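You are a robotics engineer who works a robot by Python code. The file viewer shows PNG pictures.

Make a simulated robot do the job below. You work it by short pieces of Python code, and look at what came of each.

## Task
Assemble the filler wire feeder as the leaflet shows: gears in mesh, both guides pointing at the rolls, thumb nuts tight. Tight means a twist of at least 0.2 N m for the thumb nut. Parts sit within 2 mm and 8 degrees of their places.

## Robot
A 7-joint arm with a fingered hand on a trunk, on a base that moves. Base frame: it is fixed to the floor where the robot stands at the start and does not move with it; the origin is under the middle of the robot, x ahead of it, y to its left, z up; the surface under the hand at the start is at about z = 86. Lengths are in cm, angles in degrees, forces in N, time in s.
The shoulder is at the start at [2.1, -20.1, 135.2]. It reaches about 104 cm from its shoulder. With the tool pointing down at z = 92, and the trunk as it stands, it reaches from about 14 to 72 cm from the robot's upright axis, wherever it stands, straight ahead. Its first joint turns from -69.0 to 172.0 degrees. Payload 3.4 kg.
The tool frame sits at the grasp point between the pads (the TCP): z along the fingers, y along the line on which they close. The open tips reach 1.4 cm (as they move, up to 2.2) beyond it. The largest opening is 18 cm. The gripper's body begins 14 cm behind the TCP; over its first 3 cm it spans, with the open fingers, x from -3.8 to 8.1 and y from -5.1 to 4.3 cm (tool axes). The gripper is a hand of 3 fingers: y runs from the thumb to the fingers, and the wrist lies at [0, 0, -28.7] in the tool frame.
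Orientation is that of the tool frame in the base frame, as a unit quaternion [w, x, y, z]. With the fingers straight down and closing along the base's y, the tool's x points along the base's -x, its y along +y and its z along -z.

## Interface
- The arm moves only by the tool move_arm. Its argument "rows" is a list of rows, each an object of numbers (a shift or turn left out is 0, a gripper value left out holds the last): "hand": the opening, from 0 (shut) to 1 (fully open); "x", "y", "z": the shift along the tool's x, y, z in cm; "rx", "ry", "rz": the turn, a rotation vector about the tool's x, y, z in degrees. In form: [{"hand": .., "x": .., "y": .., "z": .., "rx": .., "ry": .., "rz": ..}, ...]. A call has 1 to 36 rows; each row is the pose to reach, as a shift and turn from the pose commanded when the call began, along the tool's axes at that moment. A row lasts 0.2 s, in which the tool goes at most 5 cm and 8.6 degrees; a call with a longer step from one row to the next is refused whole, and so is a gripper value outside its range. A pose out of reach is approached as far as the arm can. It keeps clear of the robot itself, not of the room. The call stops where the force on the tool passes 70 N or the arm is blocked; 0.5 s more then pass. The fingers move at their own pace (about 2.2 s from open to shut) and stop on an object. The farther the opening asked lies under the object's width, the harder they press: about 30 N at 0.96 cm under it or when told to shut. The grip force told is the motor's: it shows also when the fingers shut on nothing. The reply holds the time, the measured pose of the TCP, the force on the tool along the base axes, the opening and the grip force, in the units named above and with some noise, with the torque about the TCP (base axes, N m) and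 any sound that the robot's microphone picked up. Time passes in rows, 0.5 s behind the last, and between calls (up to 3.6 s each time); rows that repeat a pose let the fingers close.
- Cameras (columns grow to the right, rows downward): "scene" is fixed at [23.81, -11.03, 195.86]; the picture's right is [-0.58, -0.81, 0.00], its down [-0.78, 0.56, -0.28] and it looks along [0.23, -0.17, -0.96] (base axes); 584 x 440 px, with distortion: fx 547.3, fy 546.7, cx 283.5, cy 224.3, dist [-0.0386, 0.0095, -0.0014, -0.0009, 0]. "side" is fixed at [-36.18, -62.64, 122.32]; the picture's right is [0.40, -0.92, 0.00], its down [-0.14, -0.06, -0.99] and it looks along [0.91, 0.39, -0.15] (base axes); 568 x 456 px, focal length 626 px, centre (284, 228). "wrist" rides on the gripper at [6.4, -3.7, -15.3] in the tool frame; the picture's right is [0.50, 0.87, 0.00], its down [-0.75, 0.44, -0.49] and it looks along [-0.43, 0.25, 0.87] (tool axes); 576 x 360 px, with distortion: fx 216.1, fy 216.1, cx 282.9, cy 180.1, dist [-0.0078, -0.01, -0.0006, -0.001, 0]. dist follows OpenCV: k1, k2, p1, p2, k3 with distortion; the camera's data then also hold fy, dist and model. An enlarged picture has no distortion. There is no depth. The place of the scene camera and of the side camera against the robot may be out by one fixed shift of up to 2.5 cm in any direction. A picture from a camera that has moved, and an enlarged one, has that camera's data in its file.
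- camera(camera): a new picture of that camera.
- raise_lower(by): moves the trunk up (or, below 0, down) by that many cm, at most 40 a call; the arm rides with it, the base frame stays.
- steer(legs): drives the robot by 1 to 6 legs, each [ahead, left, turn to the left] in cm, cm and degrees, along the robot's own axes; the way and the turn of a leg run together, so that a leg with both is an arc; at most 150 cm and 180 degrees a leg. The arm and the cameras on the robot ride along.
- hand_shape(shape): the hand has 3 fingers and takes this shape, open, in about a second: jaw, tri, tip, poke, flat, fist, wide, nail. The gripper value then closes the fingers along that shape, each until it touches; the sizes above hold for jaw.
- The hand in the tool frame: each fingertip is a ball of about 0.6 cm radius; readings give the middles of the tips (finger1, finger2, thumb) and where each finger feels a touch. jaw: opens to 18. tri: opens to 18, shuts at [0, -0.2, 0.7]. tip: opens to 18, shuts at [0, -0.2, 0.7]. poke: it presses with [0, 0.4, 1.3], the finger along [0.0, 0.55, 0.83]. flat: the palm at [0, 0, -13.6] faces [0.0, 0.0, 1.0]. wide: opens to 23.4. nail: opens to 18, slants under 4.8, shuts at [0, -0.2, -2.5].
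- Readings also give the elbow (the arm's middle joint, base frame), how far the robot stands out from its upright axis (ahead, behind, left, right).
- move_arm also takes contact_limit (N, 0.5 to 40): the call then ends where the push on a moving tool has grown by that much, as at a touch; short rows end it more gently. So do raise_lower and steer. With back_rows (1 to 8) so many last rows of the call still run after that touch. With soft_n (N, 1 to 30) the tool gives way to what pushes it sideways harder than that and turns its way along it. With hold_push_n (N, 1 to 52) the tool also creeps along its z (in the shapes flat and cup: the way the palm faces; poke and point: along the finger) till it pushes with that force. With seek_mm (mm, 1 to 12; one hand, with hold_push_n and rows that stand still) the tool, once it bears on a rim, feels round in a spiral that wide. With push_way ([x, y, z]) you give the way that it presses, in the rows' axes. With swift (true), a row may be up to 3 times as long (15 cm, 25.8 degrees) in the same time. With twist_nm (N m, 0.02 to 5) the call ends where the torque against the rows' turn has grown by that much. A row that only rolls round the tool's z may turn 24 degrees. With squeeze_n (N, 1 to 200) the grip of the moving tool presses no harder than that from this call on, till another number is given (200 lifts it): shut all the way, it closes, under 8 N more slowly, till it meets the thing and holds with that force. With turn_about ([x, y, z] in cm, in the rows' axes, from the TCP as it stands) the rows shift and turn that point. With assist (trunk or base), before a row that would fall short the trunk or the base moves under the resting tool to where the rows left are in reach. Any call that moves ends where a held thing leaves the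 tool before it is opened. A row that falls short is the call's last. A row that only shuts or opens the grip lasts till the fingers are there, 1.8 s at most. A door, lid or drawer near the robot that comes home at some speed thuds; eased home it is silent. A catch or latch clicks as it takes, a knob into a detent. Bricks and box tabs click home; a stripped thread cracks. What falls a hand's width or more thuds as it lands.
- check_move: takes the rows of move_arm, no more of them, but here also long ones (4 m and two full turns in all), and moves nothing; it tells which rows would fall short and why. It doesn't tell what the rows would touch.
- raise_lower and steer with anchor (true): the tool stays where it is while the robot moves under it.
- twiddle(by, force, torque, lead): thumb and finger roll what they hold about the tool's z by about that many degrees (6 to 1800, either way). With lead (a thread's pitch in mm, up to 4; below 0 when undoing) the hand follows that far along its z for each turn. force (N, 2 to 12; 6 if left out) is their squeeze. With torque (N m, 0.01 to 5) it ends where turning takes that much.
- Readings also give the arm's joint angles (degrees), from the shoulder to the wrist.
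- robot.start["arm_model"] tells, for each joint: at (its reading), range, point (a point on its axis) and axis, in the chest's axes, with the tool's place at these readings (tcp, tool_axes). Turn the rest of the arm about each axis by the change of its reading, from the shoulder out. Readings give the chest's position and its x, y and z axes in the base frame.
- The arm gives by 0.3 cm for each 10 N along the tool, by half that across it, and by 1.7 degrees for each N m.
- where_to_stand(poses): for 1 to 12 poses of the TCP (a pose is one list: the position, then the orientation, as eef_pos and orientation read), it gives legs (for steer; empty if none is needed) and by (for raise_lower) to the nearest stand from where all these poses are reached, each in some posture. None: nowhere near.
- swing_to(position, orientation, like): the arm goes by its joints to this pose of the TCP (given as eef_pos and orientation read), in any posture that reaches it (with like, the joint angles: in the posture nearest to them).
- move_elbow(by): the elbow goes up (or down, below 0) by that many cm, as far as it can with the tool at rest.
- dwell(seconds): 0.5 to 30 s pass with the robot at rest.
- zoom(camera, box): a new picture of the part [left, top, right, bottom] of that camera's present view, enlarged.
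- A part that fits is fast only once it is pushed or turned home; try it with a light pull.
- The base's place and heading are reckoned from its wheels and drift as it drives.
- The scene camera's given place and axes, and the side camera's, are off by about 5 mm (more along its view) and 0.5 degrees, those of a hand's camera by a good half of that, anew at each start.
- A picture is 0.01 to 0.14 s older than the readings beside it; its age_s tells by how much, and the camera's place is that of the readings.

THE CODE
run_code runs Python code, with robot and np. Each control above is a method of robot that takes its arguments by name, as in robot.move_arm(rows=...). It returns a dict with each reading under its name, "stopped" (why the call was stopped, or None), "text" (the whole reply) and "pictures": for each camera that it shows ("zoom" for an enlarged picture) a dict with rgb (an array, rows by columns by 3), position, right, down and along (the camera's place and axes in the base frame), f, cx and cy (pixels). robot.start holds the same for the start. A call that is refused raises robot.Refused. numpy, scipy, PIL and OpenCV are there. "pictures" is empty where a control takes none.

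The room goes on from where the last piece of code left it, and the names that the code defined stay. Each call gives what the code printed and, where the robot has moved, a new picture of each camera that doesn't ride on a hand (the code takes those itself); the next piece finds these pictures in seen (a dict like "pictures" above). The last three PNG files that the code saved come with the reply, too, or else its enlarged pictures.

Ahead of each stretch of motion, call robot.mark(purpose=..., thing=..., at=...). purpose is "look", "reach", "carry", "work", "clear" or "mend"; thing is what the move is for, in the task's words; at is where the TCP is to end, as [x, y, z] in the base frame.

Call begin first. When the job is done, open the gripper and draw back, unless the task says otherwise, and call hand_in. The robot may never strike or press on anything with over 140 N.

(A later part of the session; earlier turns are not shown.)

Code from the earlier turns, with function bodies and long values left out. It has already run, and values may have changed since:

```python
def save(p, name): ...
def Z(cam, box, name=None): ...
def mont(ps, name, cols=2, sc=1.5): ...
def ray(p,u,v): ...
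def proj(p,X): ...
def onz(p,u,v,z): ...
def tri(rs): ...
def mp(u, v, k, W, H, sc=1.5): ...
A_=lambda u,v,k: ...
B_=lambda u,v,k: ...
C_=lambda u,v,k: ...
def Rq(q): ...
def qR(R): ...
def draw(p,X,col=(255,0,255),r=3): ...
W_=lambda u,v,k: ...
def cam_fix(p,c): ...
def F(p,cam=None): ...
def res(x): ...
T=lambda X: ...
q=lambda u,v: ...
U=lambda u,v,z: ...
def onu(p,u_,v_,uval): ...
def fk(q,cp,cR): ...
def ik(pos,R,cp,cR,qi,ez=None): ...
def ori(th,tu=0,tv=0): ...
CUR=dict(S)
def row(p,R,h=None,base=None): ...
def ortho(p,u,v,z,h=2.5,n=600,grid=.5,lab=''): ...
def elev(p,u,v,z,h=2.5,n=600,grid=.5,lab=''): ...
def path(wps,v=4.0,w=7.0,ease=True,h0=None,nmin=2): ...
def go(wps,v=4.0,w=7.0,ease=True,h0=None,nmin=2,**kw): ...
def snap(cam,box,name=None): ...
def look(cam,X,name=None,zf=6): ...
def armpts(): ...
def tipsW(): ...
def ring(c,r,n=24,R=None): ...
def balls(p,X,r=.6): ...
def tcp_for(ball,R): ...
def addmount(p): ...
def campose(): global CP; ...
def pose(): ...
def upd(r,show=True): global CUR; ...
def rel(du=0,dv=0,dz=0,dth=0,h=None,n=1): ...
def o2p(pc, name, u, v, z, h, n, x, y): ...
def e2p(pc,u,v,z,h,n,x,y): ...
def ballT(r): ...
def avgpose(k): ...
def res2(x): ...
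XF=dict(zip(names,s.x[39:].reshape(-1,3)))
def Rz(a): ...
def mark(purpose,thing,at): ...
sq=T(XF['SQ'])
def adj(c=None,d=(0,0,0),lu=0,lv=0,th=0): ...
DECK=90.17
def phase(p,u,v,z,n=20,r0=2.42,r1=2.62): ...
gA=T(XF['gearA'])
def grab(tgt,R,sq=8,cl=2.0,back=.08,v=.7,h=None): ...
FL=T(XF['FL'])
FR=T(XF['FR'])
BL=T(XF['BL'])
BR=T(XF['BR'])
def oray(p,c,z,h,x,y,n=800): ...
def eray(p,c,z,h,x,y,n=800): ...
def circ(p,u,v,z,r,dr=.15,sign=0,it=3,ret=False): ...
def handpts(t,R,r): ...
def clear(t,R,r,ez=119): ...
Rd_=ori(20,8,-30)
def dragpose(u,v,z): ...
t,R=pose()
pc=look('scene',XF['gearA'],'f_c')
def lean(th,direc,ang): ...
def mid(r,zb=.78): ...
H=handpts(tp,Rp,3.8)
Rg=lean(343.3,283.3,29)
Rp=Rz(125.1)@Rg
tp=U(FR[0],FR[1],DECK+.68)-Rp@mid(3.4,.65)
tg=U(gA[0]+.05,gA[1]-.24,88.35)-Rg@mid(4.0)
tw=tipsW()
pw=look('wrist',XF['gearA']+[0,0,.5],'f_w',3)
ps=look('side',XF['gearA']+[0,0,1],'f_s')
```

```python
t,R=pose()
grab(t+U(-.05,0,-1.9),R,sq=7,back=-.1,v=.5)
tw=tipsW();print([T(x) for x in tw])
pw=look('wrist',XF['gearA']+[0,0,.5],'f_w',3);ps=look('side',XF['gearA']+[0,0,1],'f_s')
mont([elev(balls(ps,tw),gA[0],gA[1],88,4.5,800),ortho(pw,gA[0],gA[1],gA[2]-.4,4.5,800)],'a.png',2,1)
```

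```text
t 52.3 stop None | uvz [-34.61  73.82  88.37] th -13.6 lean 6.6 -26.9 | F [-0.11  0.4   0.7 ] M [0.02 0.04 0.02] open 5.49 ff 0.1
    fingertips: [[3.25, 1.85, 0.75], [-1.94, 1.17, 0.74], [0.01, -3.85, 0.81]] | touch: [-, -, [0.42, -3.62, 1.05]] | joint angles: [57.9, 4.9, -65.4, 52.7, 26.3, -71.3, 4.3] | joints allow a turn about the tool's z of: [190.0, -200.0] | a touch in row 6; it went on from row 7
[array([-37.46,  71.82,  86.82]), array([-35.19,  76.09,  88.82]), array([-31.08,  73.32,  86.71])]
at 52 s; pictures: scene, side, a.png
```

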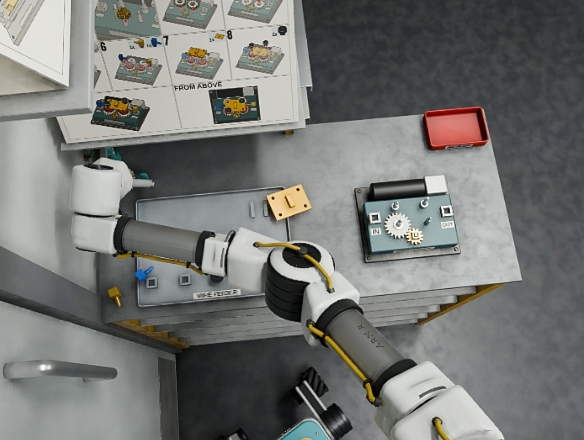

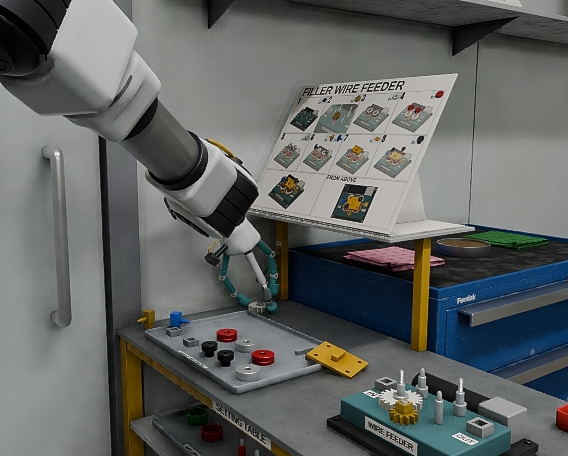

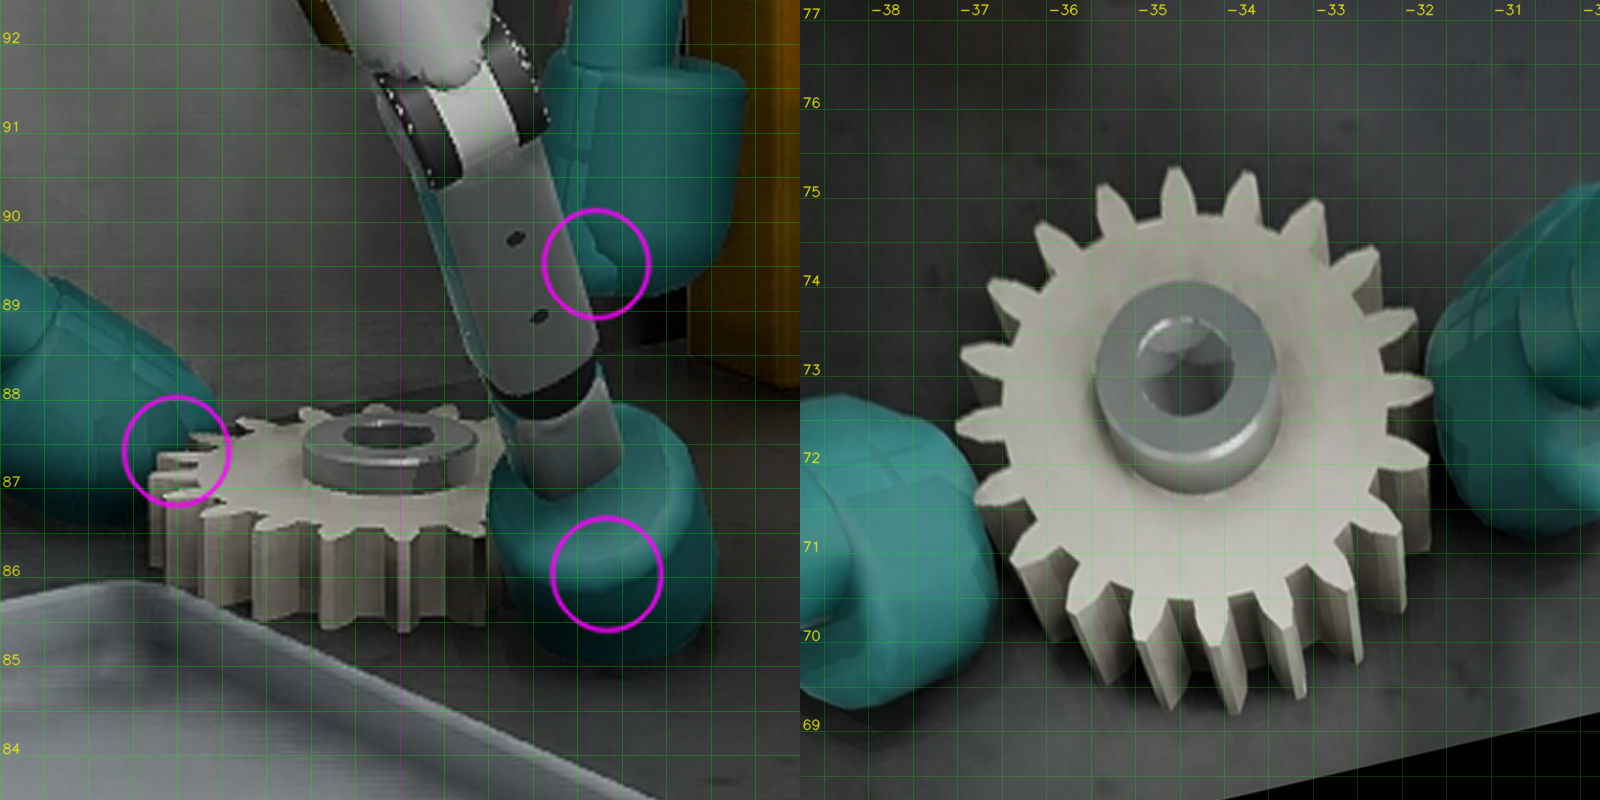

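```python
upd(robot.move_arm(rows=[{'hand':0.0},{'hand':0.0}],squeeze_n=8))
tw=tipsW();print([T(x) for x in tw])
pw=look('wrist',XF['gearA']+[0,0,.5],'f_w',3);ps=look('side',XF['gearA']+[0,0,1],'f_s')
mont([elev(balls(ps,tw),gA[0],gA[1],88,4.5,800),ortho(pw,gA[0],gA[1],gA[2]-.4,4.5,800)],'a.png',2,1)
```

```text
t 53.4 stop None | uvz [-34.61  73.82  88.38] th -13.6 lean 6.6 -26.9 | F [-0.03  0.45  0.1 ] M [ 0.01 -0.    0.  ] open 4.53 ff 6.8
    mean force: [0.13, 0.35, -0.06] | fingertips: [[3.25, 1.85, 0.75], [-0.27, 0.23, 0.74], [0.04, -3.76, 0.79]] | touch: [[3.03, 1.26, 0.64], -, [0.37, -3.24, 0.74]] | joint angles: [57.9, 4.9, -65.4, 52.7, 26.3, -71.3, 4.3] | joints allow a turn about the tool's z of: [190.0, -200.0]
[array([-37.46,  71.82,  86.82]), array([-34.83,  74.45,  87.9 ]), array([-31.17,  73.3 ,  86.74])]
at 53 s; pictures: scene, side, a.png
```

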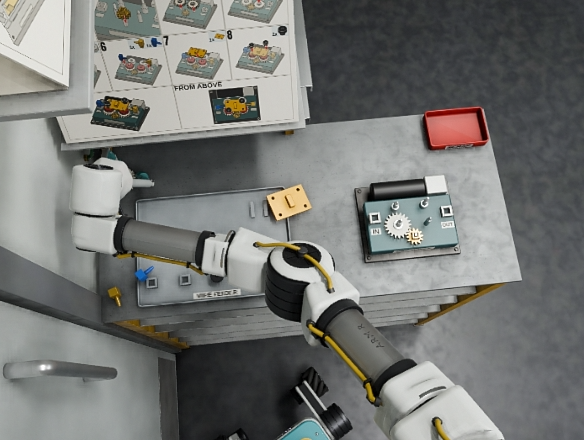

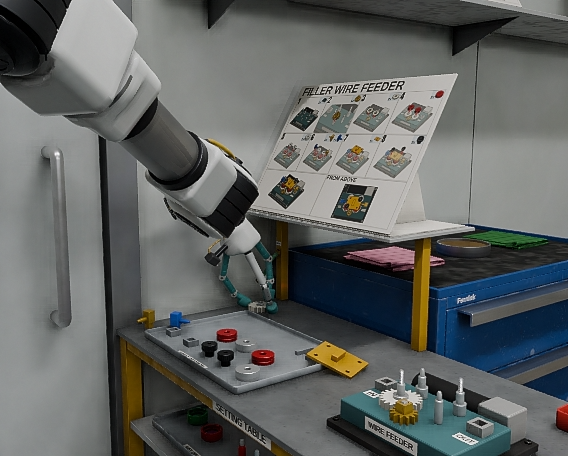

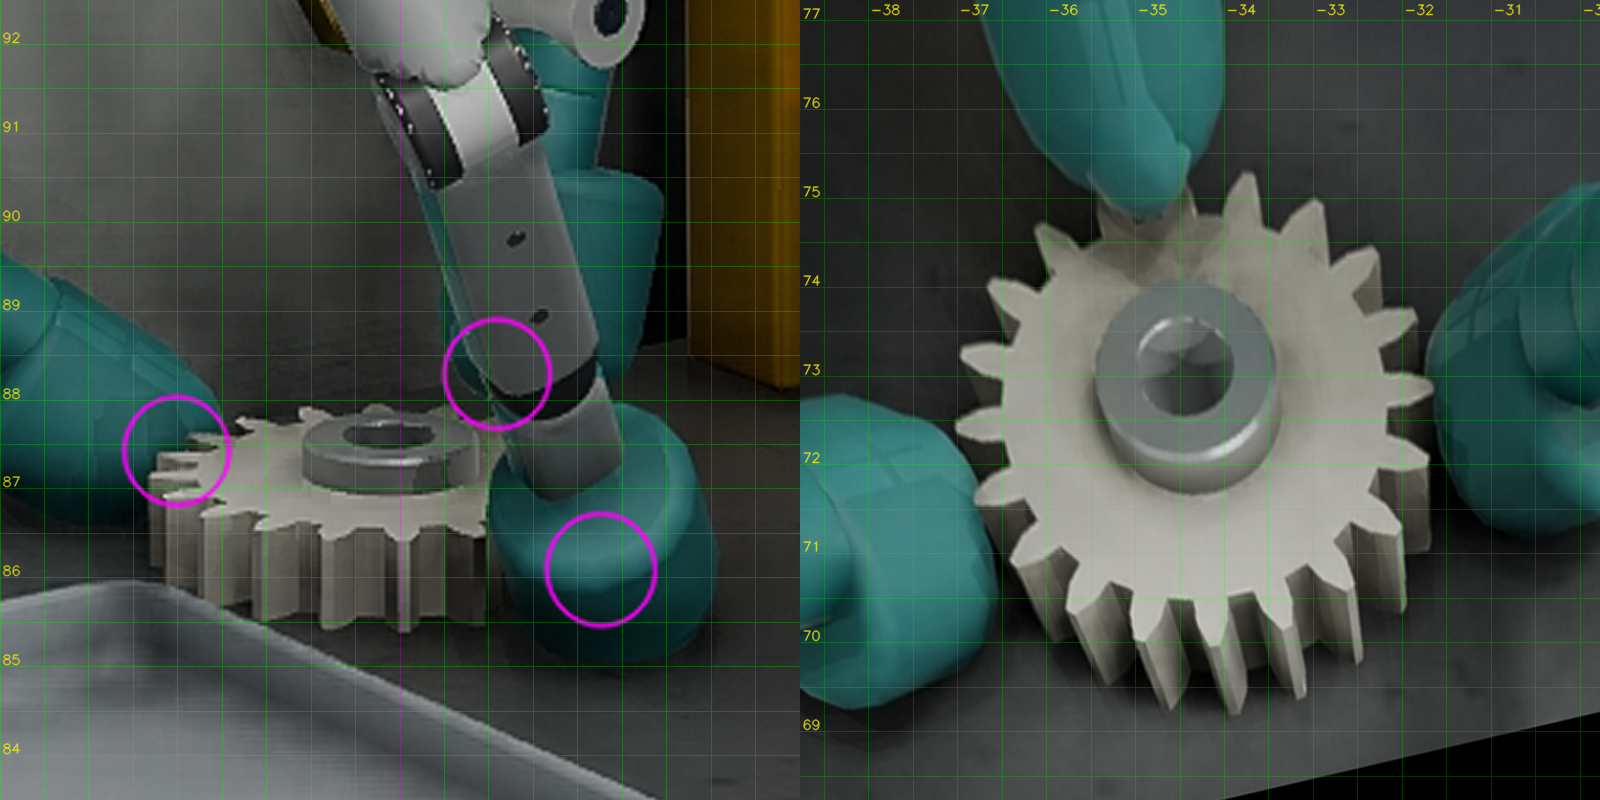

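```python
t,R=pose();mark('carry','second white gear',tp)
rows=[{'hand':0.0}]+rel(.15,-.3,.9,n=3)
upd(robot.move_arm(rows=rows,squeeze_n=12))
tw=tipsW();print([T(x) for x in tw])
pw=look('wrist',XF['gearA']+[0,0,1.2],'f_w',3);ps=look('side',XF['gearA']+[0,0,1],'f_s')
mont([elev(ps,gA[0],gA[1],88,4.5,800),ortho(pw,gA[0],gA[1],gA[2]+.5,4.5,800)],'a.png',2,1)
```

```text
t 54.8 stop stopped in row 4: the held thing left the tool; the commanded pose is now the measured one | uvz [-34.49  73.64  88.97] th -13.6 lean 6.6 -26.9 | F [ 0.02  0.36 -0.4 ] M [ 0.02 -0.01  0.  ] open 1.42 ff 0.0
    fingertips: [[1.31, 0.82, 0.75], [-0.1, 0.08, 0.63], [-0.06, -1.85, 0.71]] | joint angles: [57.7, 5.6, -64.9, 54.6, 26.1, -72.6, 4.5] | joints allow a turn about the tool's z of: [190.0, -200.0] | stopped in row 4: the held thing left the tool; the commanded pose is now the measured one
[array([-35.77,  73.06,  87.97]), array([-34.61,  74.04,  88.48]), array([-32.81,  73.6 ,  87.92])]
at 55 s; pictures: scene, side, a.png
```

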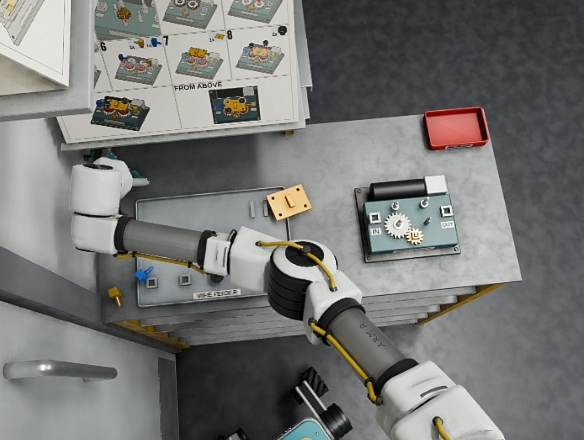

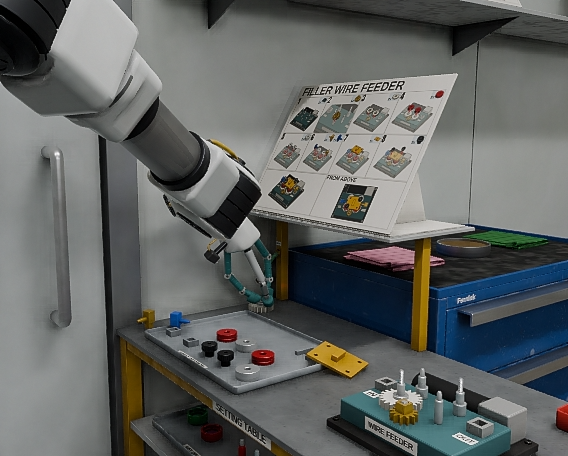

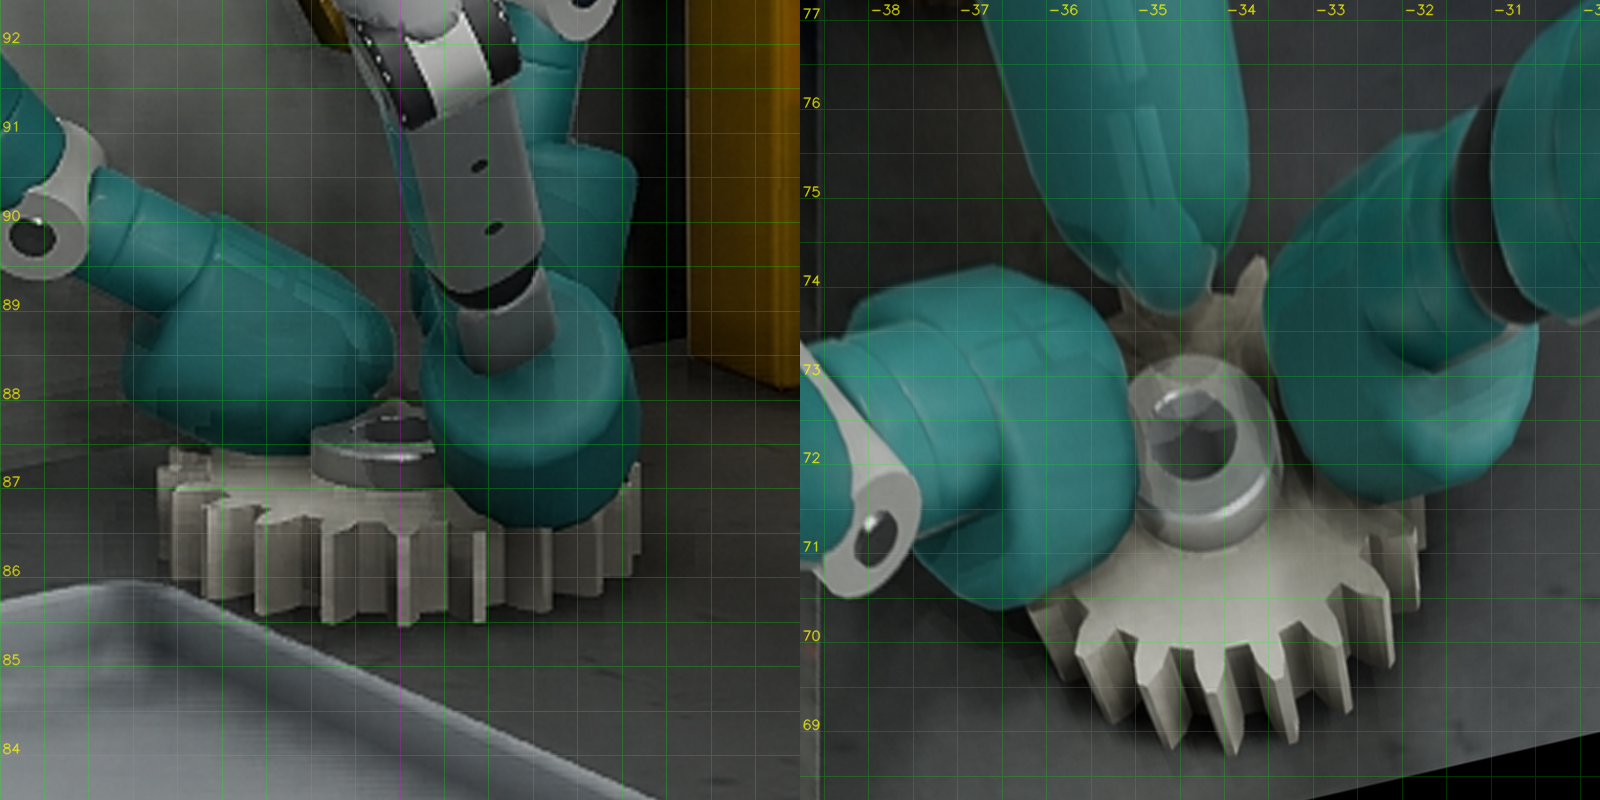

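```python
cw=circ(pw,gA[0],gA[1],87.5,.53,.25,0);print(cw)
t,R=pose();Bf=np.array([.866*2.4,.5*2.4,.78])
gx=np.array([-34.33,72.78])
tg=U(gx[0],gx[1],88.5)-R@Bf
print(T(tg),clear(tg,R,2.4,116))
mark('mend','second white gear',tg+U(0,0,-.6))
rows=[dict(r,hand=.2) for r in rel(0,0,.45,n=1)]+[dict(r,hand=.2) for r in path([(t+U(0,0,.45),R),(tg,R),(tg+U(0,0,-1.0),R)],v=.5)[1:]]
upd(robot.move_arm(rows=rows,contact_limit=2.5))
tw=tipsW();print([T(x) for x in tw])
pw=look('wrist',XF['gearA']+[0,0,.5],'f_w',3);ps=look('side',XF['gearA']+[0,0,1],'f_s')
mont([elev(balls(ps,tw),gA[0],gA[1],88,4.5,800),ortho(balls(pw,tw),gA[0],gA[1],gA[2],4.5,800)],'a.png',2,1)
```

```text
[-34.27  72.67   0.57   0.4 ]
[-32.45  73.91  89.75] (array([ 59.,  11., -69.,  61.,  30., -73.,   7.]), np.float64(0.0), {'wall': (2.9, 'finger'), 'ledge': (1.0, 'body'), 'frame': (7.1, 'wrist'), 'leaflet': (2.6, 'body')})
t 58.0 stop stopped in row 10: the force on the tool changed by as much as was asked; the commanded pose now lies on the row's line, as far along as the tool got | uvz [-32.39  73.84  89.09] th -13.5 lean 6.7 -26.9 | F [0.   1.39 1.4 ] M [-0.02 -0.01 -0.01] open 3.55 ff 0.2
    fingertips: [[1.96, 1.23, 0.69], [-2.06, 1.21, 0.72], [-0.09, -2.42, 0.7]] | touch: [[2.68, 1.19, 1.03], -, -] | joint angles: [56.2, 8.8, -63.7, 59.3, 25.6, -74.0, 4.3] | joints allow a turn about the tool's z of: [200.0, -200.0] | stopped in row 10: the force on the tool changed by as much as was asked; the commanded pose now lies on the row's line, as far along as the tool got
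[array([-34.24,  72.77,  87.98]), array([-32.96,  76.21,  89.62]), array([-30.16,  73.7 ,  87.92])]
at 58 s; pictures: scene, side, a.png
```

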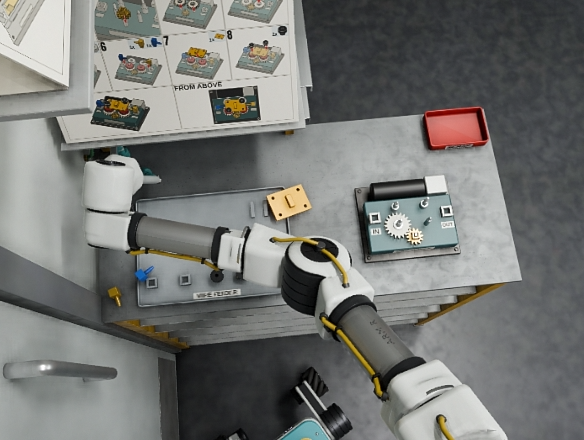

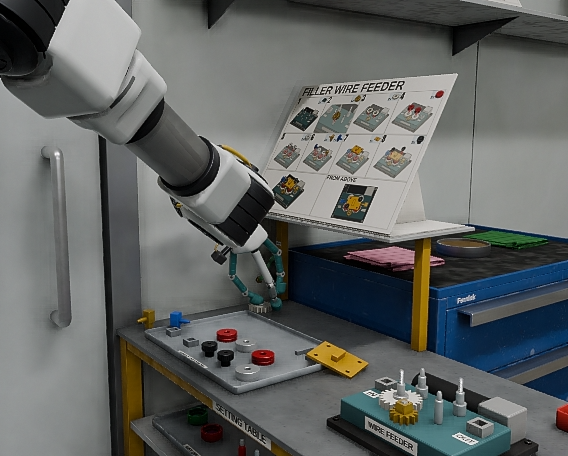

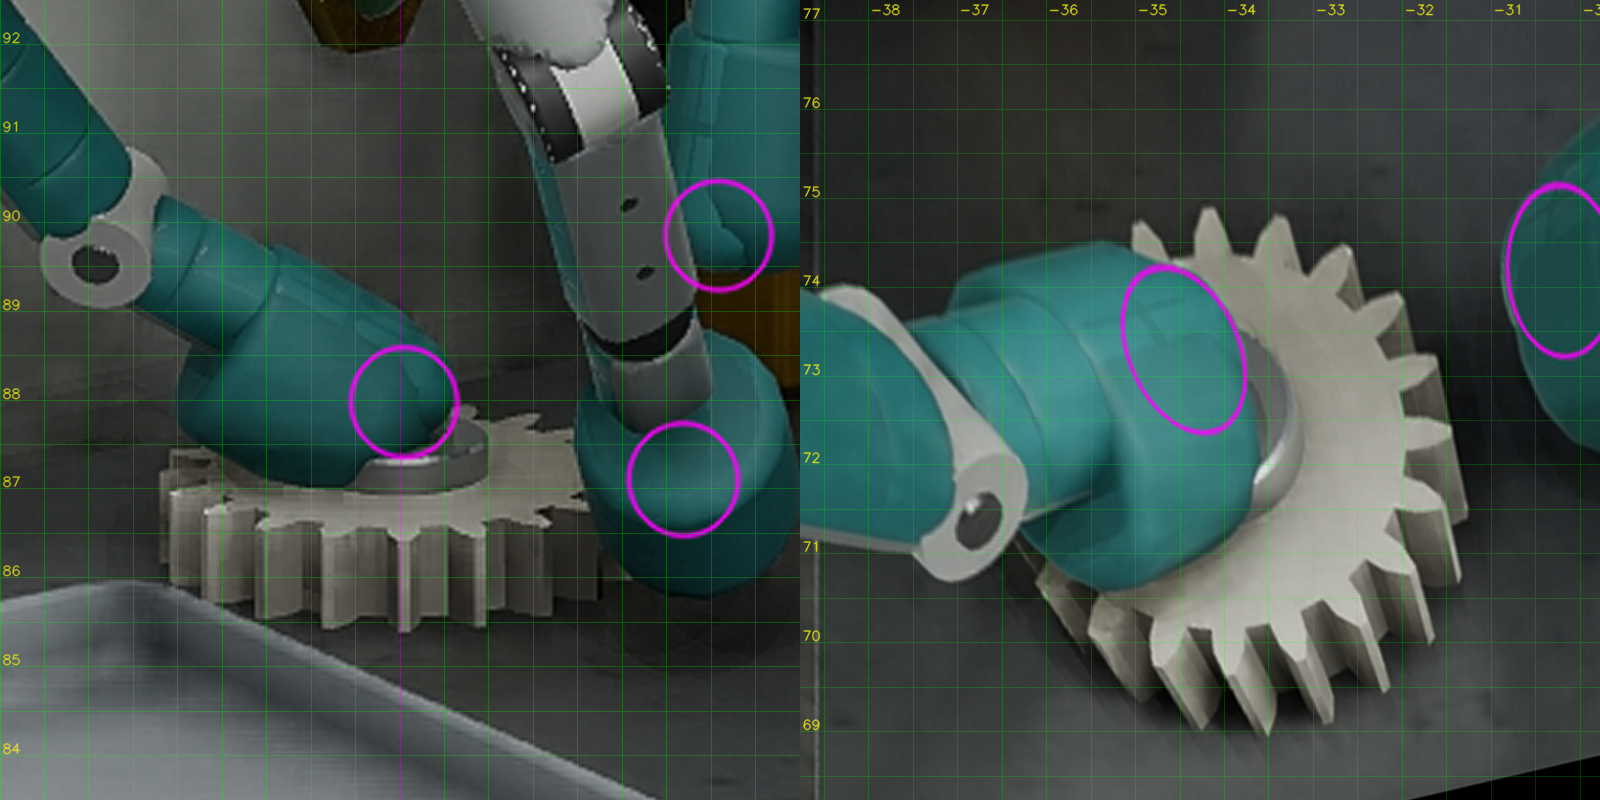

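```python
t,R=pose();dn=[float(x) for x in R.T@np.array([0,0,-1.])]
mark('carry','second white gear',t+U(46,-1,0))
rows=[{'x':0,'y':0,'z':0}]+path([(t+U(10,-.2,0),R)],v=1.3)
upd(robot.move_arm(rows=rows,hold_push_n=3,push_way=dn))
tw=tipsW();print([T(x) for x in tw]);c=T(tw[0])
pw=look('wrist',tw[0],'f_w',3);ps=look('side',tw[0],'f_s')
mont([elev(balls(ps,tw),c[0],c[1],88,4.5,800),ortho(balls(pw,tw),c[0],c[1],gA[2],4.5,800)],'a.png',2,1)
```

```text
t 60.6 stop None | uvz [-22.59  73.68  89.1 ] th -13.5 lean 7.0 -26.9 | F [-0.42 -0.47  3.4 ] M [-0.    0.1   0.01] open 3.55 ff 0.0
    fingertips: [[2.09, 1.19, 0.61], [-2.06, 1.21, 0.72], [-0.09, -2.42, 0.7]] | touch: [[2.37, 1.27, 1.15], -, -] | joint angles: [48.3, 23.1, -59.3, 80.0, 25.1, -78.8, 4.2] | joints allow a turn about the tool's z of: [220.0, -220.0]
[array([-24.45,  72.45,  88.  ]), array([-23.17,  76.05,  89.63]), array([-20.37,  73.54,  87.92])]
at 61 s; pictures: scene, side, a.png
```

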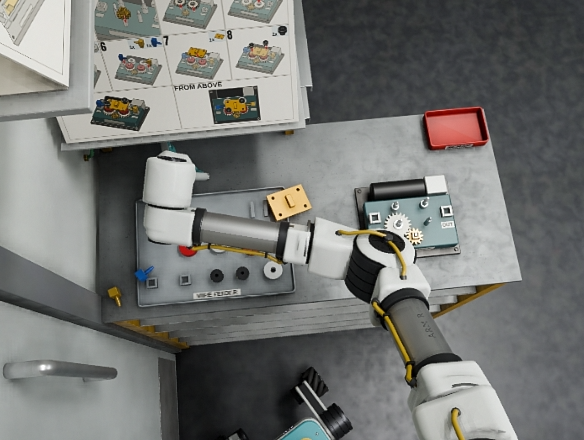

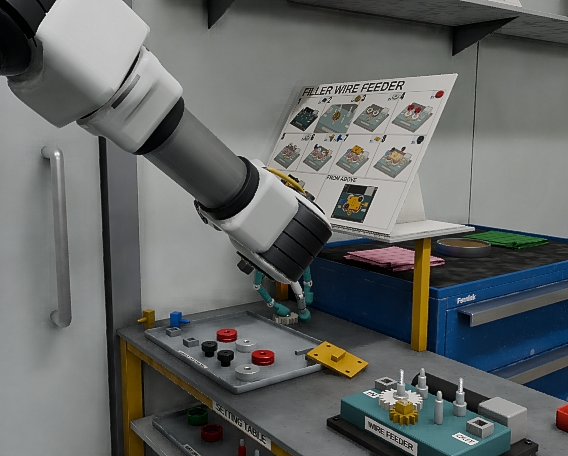

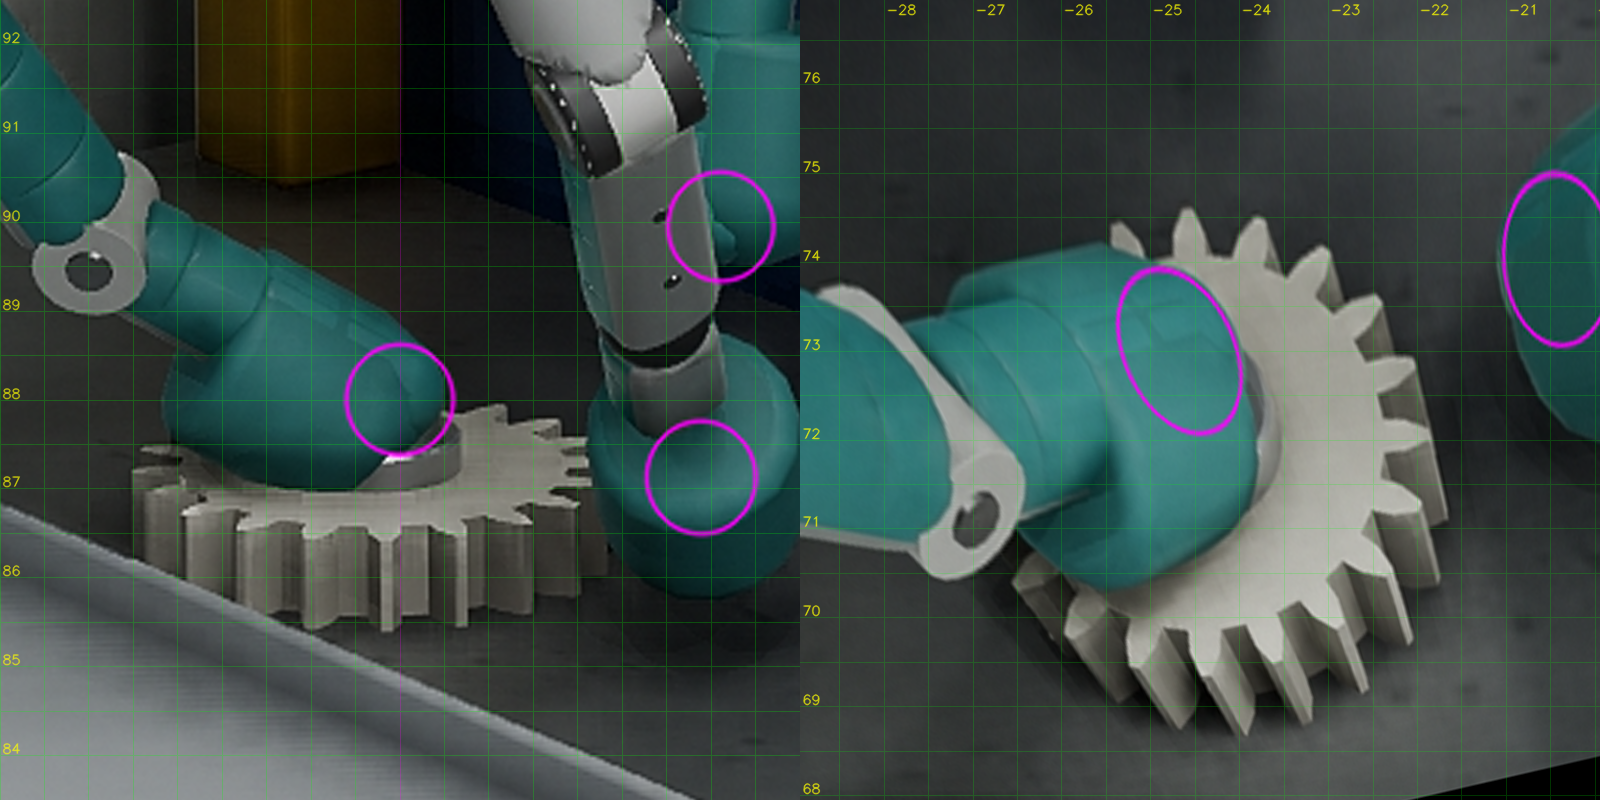

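```python
armpts()
t,R=pose();dn=[float(x) for x in R.T@np.array([0,0,-1.])]
rows=path([(t+U(26,-.2,0),R),(t+U(36.5,-.6,0),R)],v=1.9)
print(robot.check_move(rows=rows)['text'])
upd(robot.move_arm(rows=rows,hold_push_n=3,push_way=dn))
armpts();tw=tipsW();print([T(x) for x in tw]);c=T(tw[0])
pw=look('wrist',tw[0],'f_w',3);ps=look('side',tw[0],'f_s')
mont([elev(balls(ps,tw),c[0],c[1],88,4.5,800),ortho(balls(pw,tw),c[0],c[1],gA[2]-.4,4.5,800)],'a.png',2,1)
```

```text
elbow [ 12.62  42.54 112.03] wrist [-19.6   59.6  114.36] cap [-21.78  51.79 110.46] chest [0.35, -0.43, 135.09]
every row is in reach
fingertips at the last pose, as now bent (base frame): [[56.0, -46.6, 88.1], [58.4, -49.5, 89.8], [54.8, -50.6, 88.0]]
t 65.4 stop None | uvz [14.07 73.05 89.14] th -13.6 lean 6.8 -26.8 | F [-0.3  -0.29  2.2 ] M [-0.01  0.06 -0.01] open 3.55 ff 0.1
    fingertips: [[2.09, 1.19, 0.61], [-2.06, 1.21, 0.72], [-0.09, -2.42, 0.7]] | touch: [[2.42, 1.1, 1.08], -, -] | joint angles: [17.7, 71.5, -42.3, 110.2, 38.7, -58.1, 0.5] | joints allow a turn about the tool's z of: [330.0, -180.0]
elbow [ 43.84  35.61 122.28] wrist [ 16.84  59.13 114.51] cap [ 14.1   51.43 110.74] chest [0.31, -0.75, 135.07]
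[array([12.21, 71.82, 88.04]), array([13.49, 75.42, 89.66]), array([16.29, 72.9 , 87.96])]
at 65 s; pictures: scene, side, a.png
```

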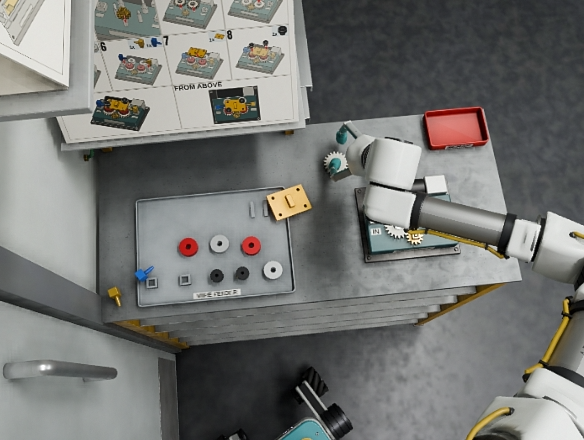

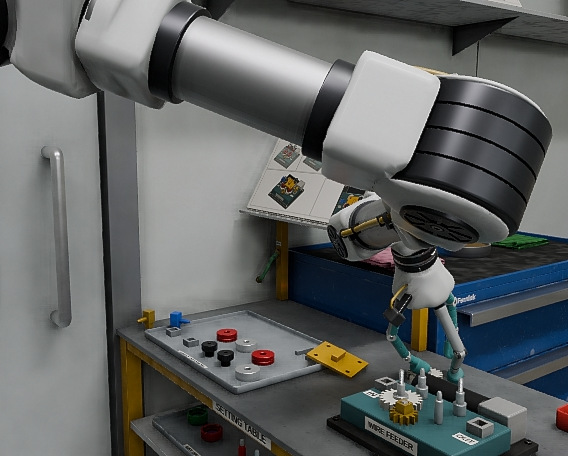

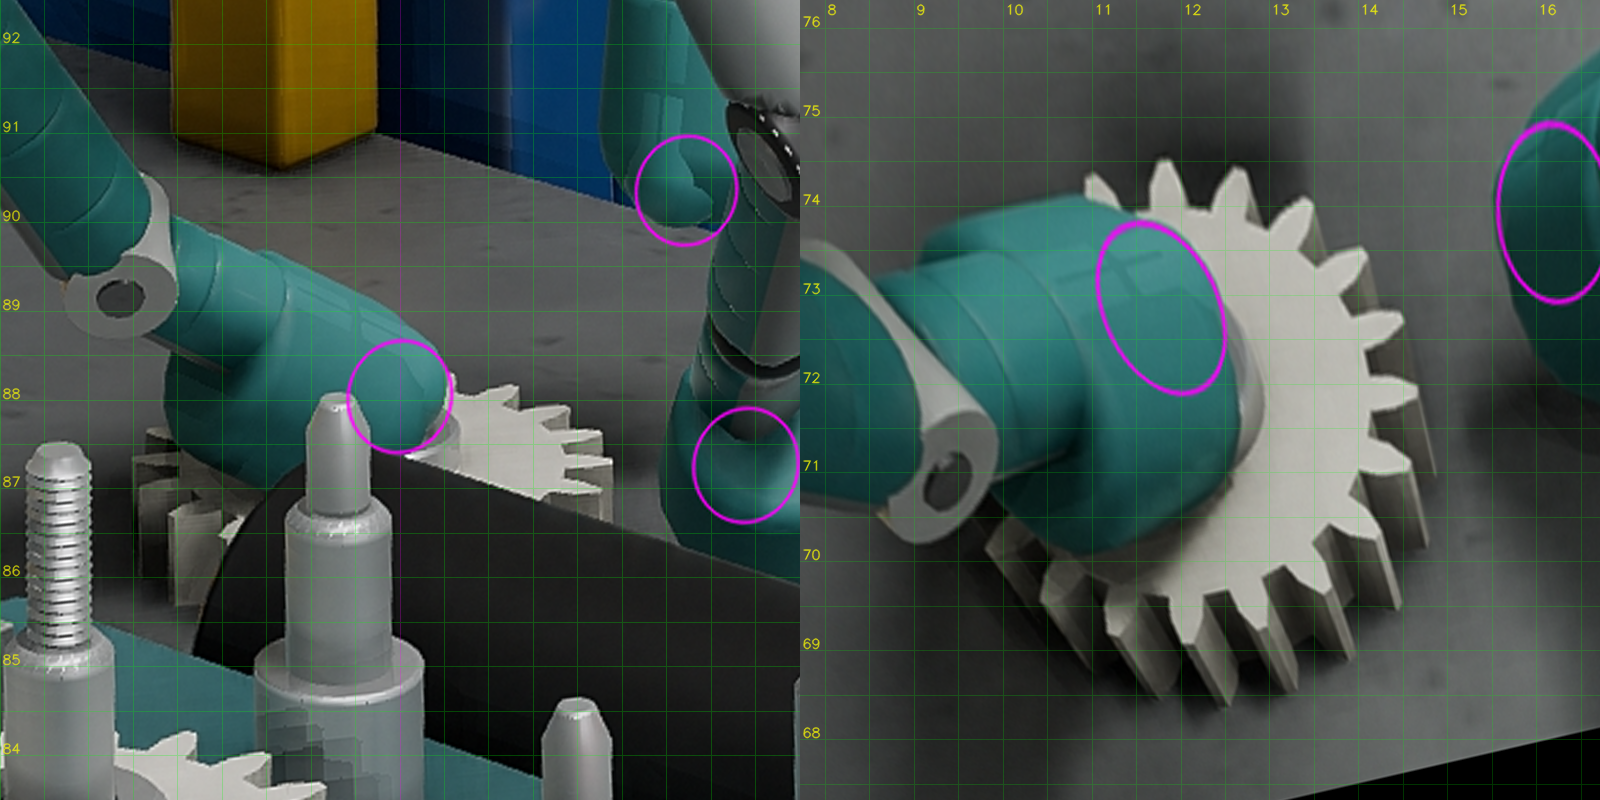

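```python
t,R=pose();mark('reach','second white gear',U(11.95,71.85,87.45))
Ra=ori(36)
go([(t+U(-.1,0,1.1),R,.2),(U(11.95,71.85,89.9),Ra,.37)],v=1.2,w=7)
armpts()
pw=look('wrist',U(11.95,71.85,87.4),'f_w',3);pc=look('scene',U(11.95,71.85,87.4),'f_c');pf=look('scene',XF['FR'],'f_c2')
cw=circ(pw,11.95,71.85,87.55,.53,.25,1);cc=circ(pc,11.95,71.85,87.55,.53,.25,1);print(cw,cc,phase(pw,cw[0],cw[1],87.15),phase(pc,cc[0],cc[1],87.15))
print('pinion',phase(pf,sq[0],sq[1],DECK+1,12,1.45,1.62),'gear1',phase(pf,FL[0],FL[1],DECK+1))
mont([ortho(pw,11.95,71.85,87.15,4.5,800),ortho(pf,25,55.4,DECK+1,6,800)],'a.png',2,1)
```

```text
t 68.2 stop None | uvz [12.03 71.83 89.71] th 35.9 lean 0.1 -0.2 | F [ 0.25 -0.43  0.2 ] M [0.02 0.02 0.02] open 6.57 ff 0.0
    fingertips: [[3.4, 1.87, 0.74], [-3.41, 1.98, 0.71], [0.04, -3.98, 0.71]] | joint angles: [45.6, 58.3, -51.5, 89.9, 67.9, -88.6, -71.6] | joints allow a turn about the tool's z of: [310.0, -100.0]
elbow [ 34.65  42.94 120.82] wrist [ 11.42  71.43 118.72] cap [  6.18  64.11 118.65] chest [0.52, -0.88, 135.05]
[12.14 71.67  0.52  1.  ] [12.   71.67  0.53  1.  ] (np.float64(2.5966999157557398), np.float64(0.8610728499453768)) (np.float64(2.531883021408201), np.float64(0.8189634760432138))
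pinion (np.float64(29.91752372389535), np.float64(0.7942893249812868)) gear1 (np.float64(15.44020129480198), np.float64(0.6530037239070428))
at 68 s; pictures: scene, side, a.png
```

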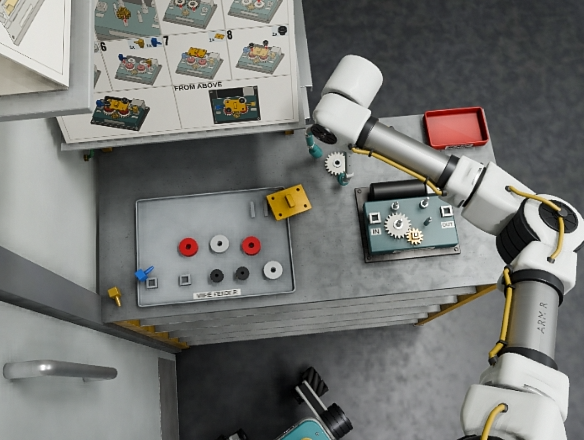

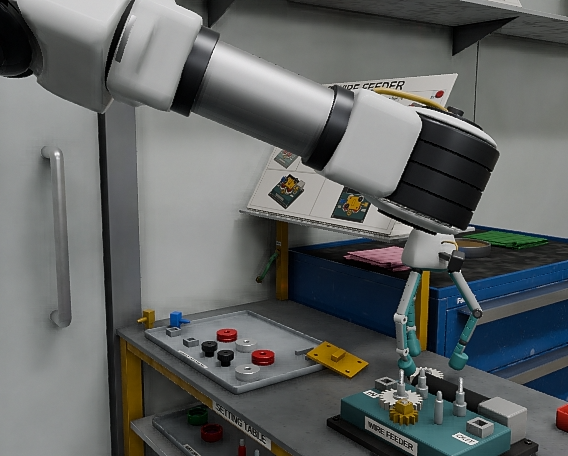

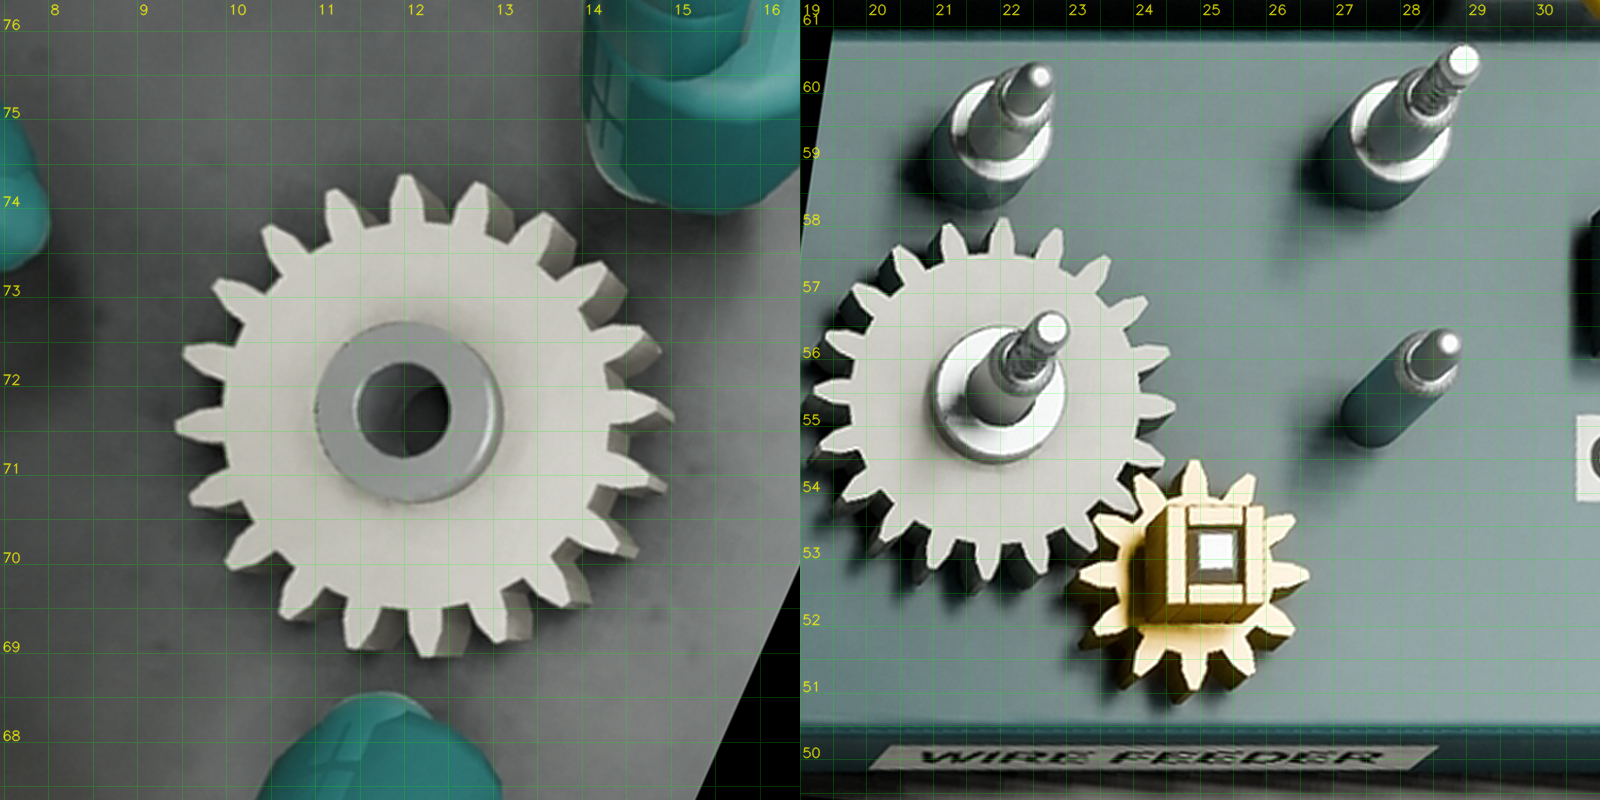

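```python
t,R=pose()
grab(t+U(.1,-.15,-2.5),R,sq=8,back=.06)
pw=look('wrist',U(12,71.7,87.4),'f_w',3)
cw=circ(pw,12.1,71.7,87.55,.53,.25,1);ph=phase(pw,cw[0],cw[1],87.15);print(cw,ph)
ok=CUR['finger_force']>5 and 4.3<CUR['opening']<5.3
if ok:
    t,R=pose();dth=((3.4-ph[0]+9)%18-9);Rp=Rz(dth)@R
    off=Rz(dth)@(U(cw[0],cw[1],0)-t*[1,1,0]);tgt=U(FR[0]+.05,FR[1]-.05,96.0)-off
    mark('carry','second white gear',tgt)
    go([(t+U(0,0,2),R),(t+U(1.5,-.7,8),R),(U(21,63,98.5),Rp),(tgt+U(-1,1,1.8),Rp),(tgt,Rp)],v=3)
    t,R=pose()
    pw=look('wrist',t+U(0,0,-1.5),'e_w',3);ps=look('side',t+U(0,0,-2.5),'e_s');pc=look('scene',t+U(0,0,-2),'e_c')
    mont([ortho(pc,FR[0],FR[1],96.1,3.5,800),elev(ps,FR[0],FR[1],94.5,3.5,800),ortho(pw,FR[0],FR[1],96.1,3.5,800),pw],'a.png',2,1)
```

```text
t 71.7 stop None | uvz [12.03 71.64 87.43] th 36.0 lean 0.1 -0.3 | F [0.18 0.68 0.  ] M [0.   0.01 0.02] open 4.94 ff 7.6
    fingertips: [[2.69, 1.61, 0.73], [-2.64, 1.63, 0.73], [-0.05, -2.78, 0.61]] | touch: [[2.37, 1.42, 0.77], [-2.44, 1.41, 0.77], [-0.01, -2.49, 0.72]] | joint angles: [44.0, 57.5, -52.1, 88.6, 66.8, -86.2, -72.0] | joints allow a turn about the tool's z of: [310.0, -100.0] | a touch in row 7; it went on from row 8
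[12.28 71.78  0.54  0.24] (np.float64(8.986984711671079), np.float64(0.2854482464388308))
t 74.8 stop None | uvz [27.62 55.3  96.2 ] th 30.3 lean -0.0 0.1 | F [-0.47 -0.39 -0.5 ] M [-0.05  0.01  0.01] open 4.89 ff 7.8
    fingertips: [[2.69, 1.61, 0.73], [-2.77, 1.5, 0.72], [0.01, -2.93, 0.67]] | touch: [[2.41, 1.45, 0.78], [-2.42, 1.32, 0.69], [0.0, -2.45, 0.71]] | joint angles: [28.7, 101.6, -52.9, 126.3, 83.9, -65.2, -60.3] | joints allow a turn about the tool's z of: [230.0, -110.0]
at 75 s; pictures: scene, side, a.png
```

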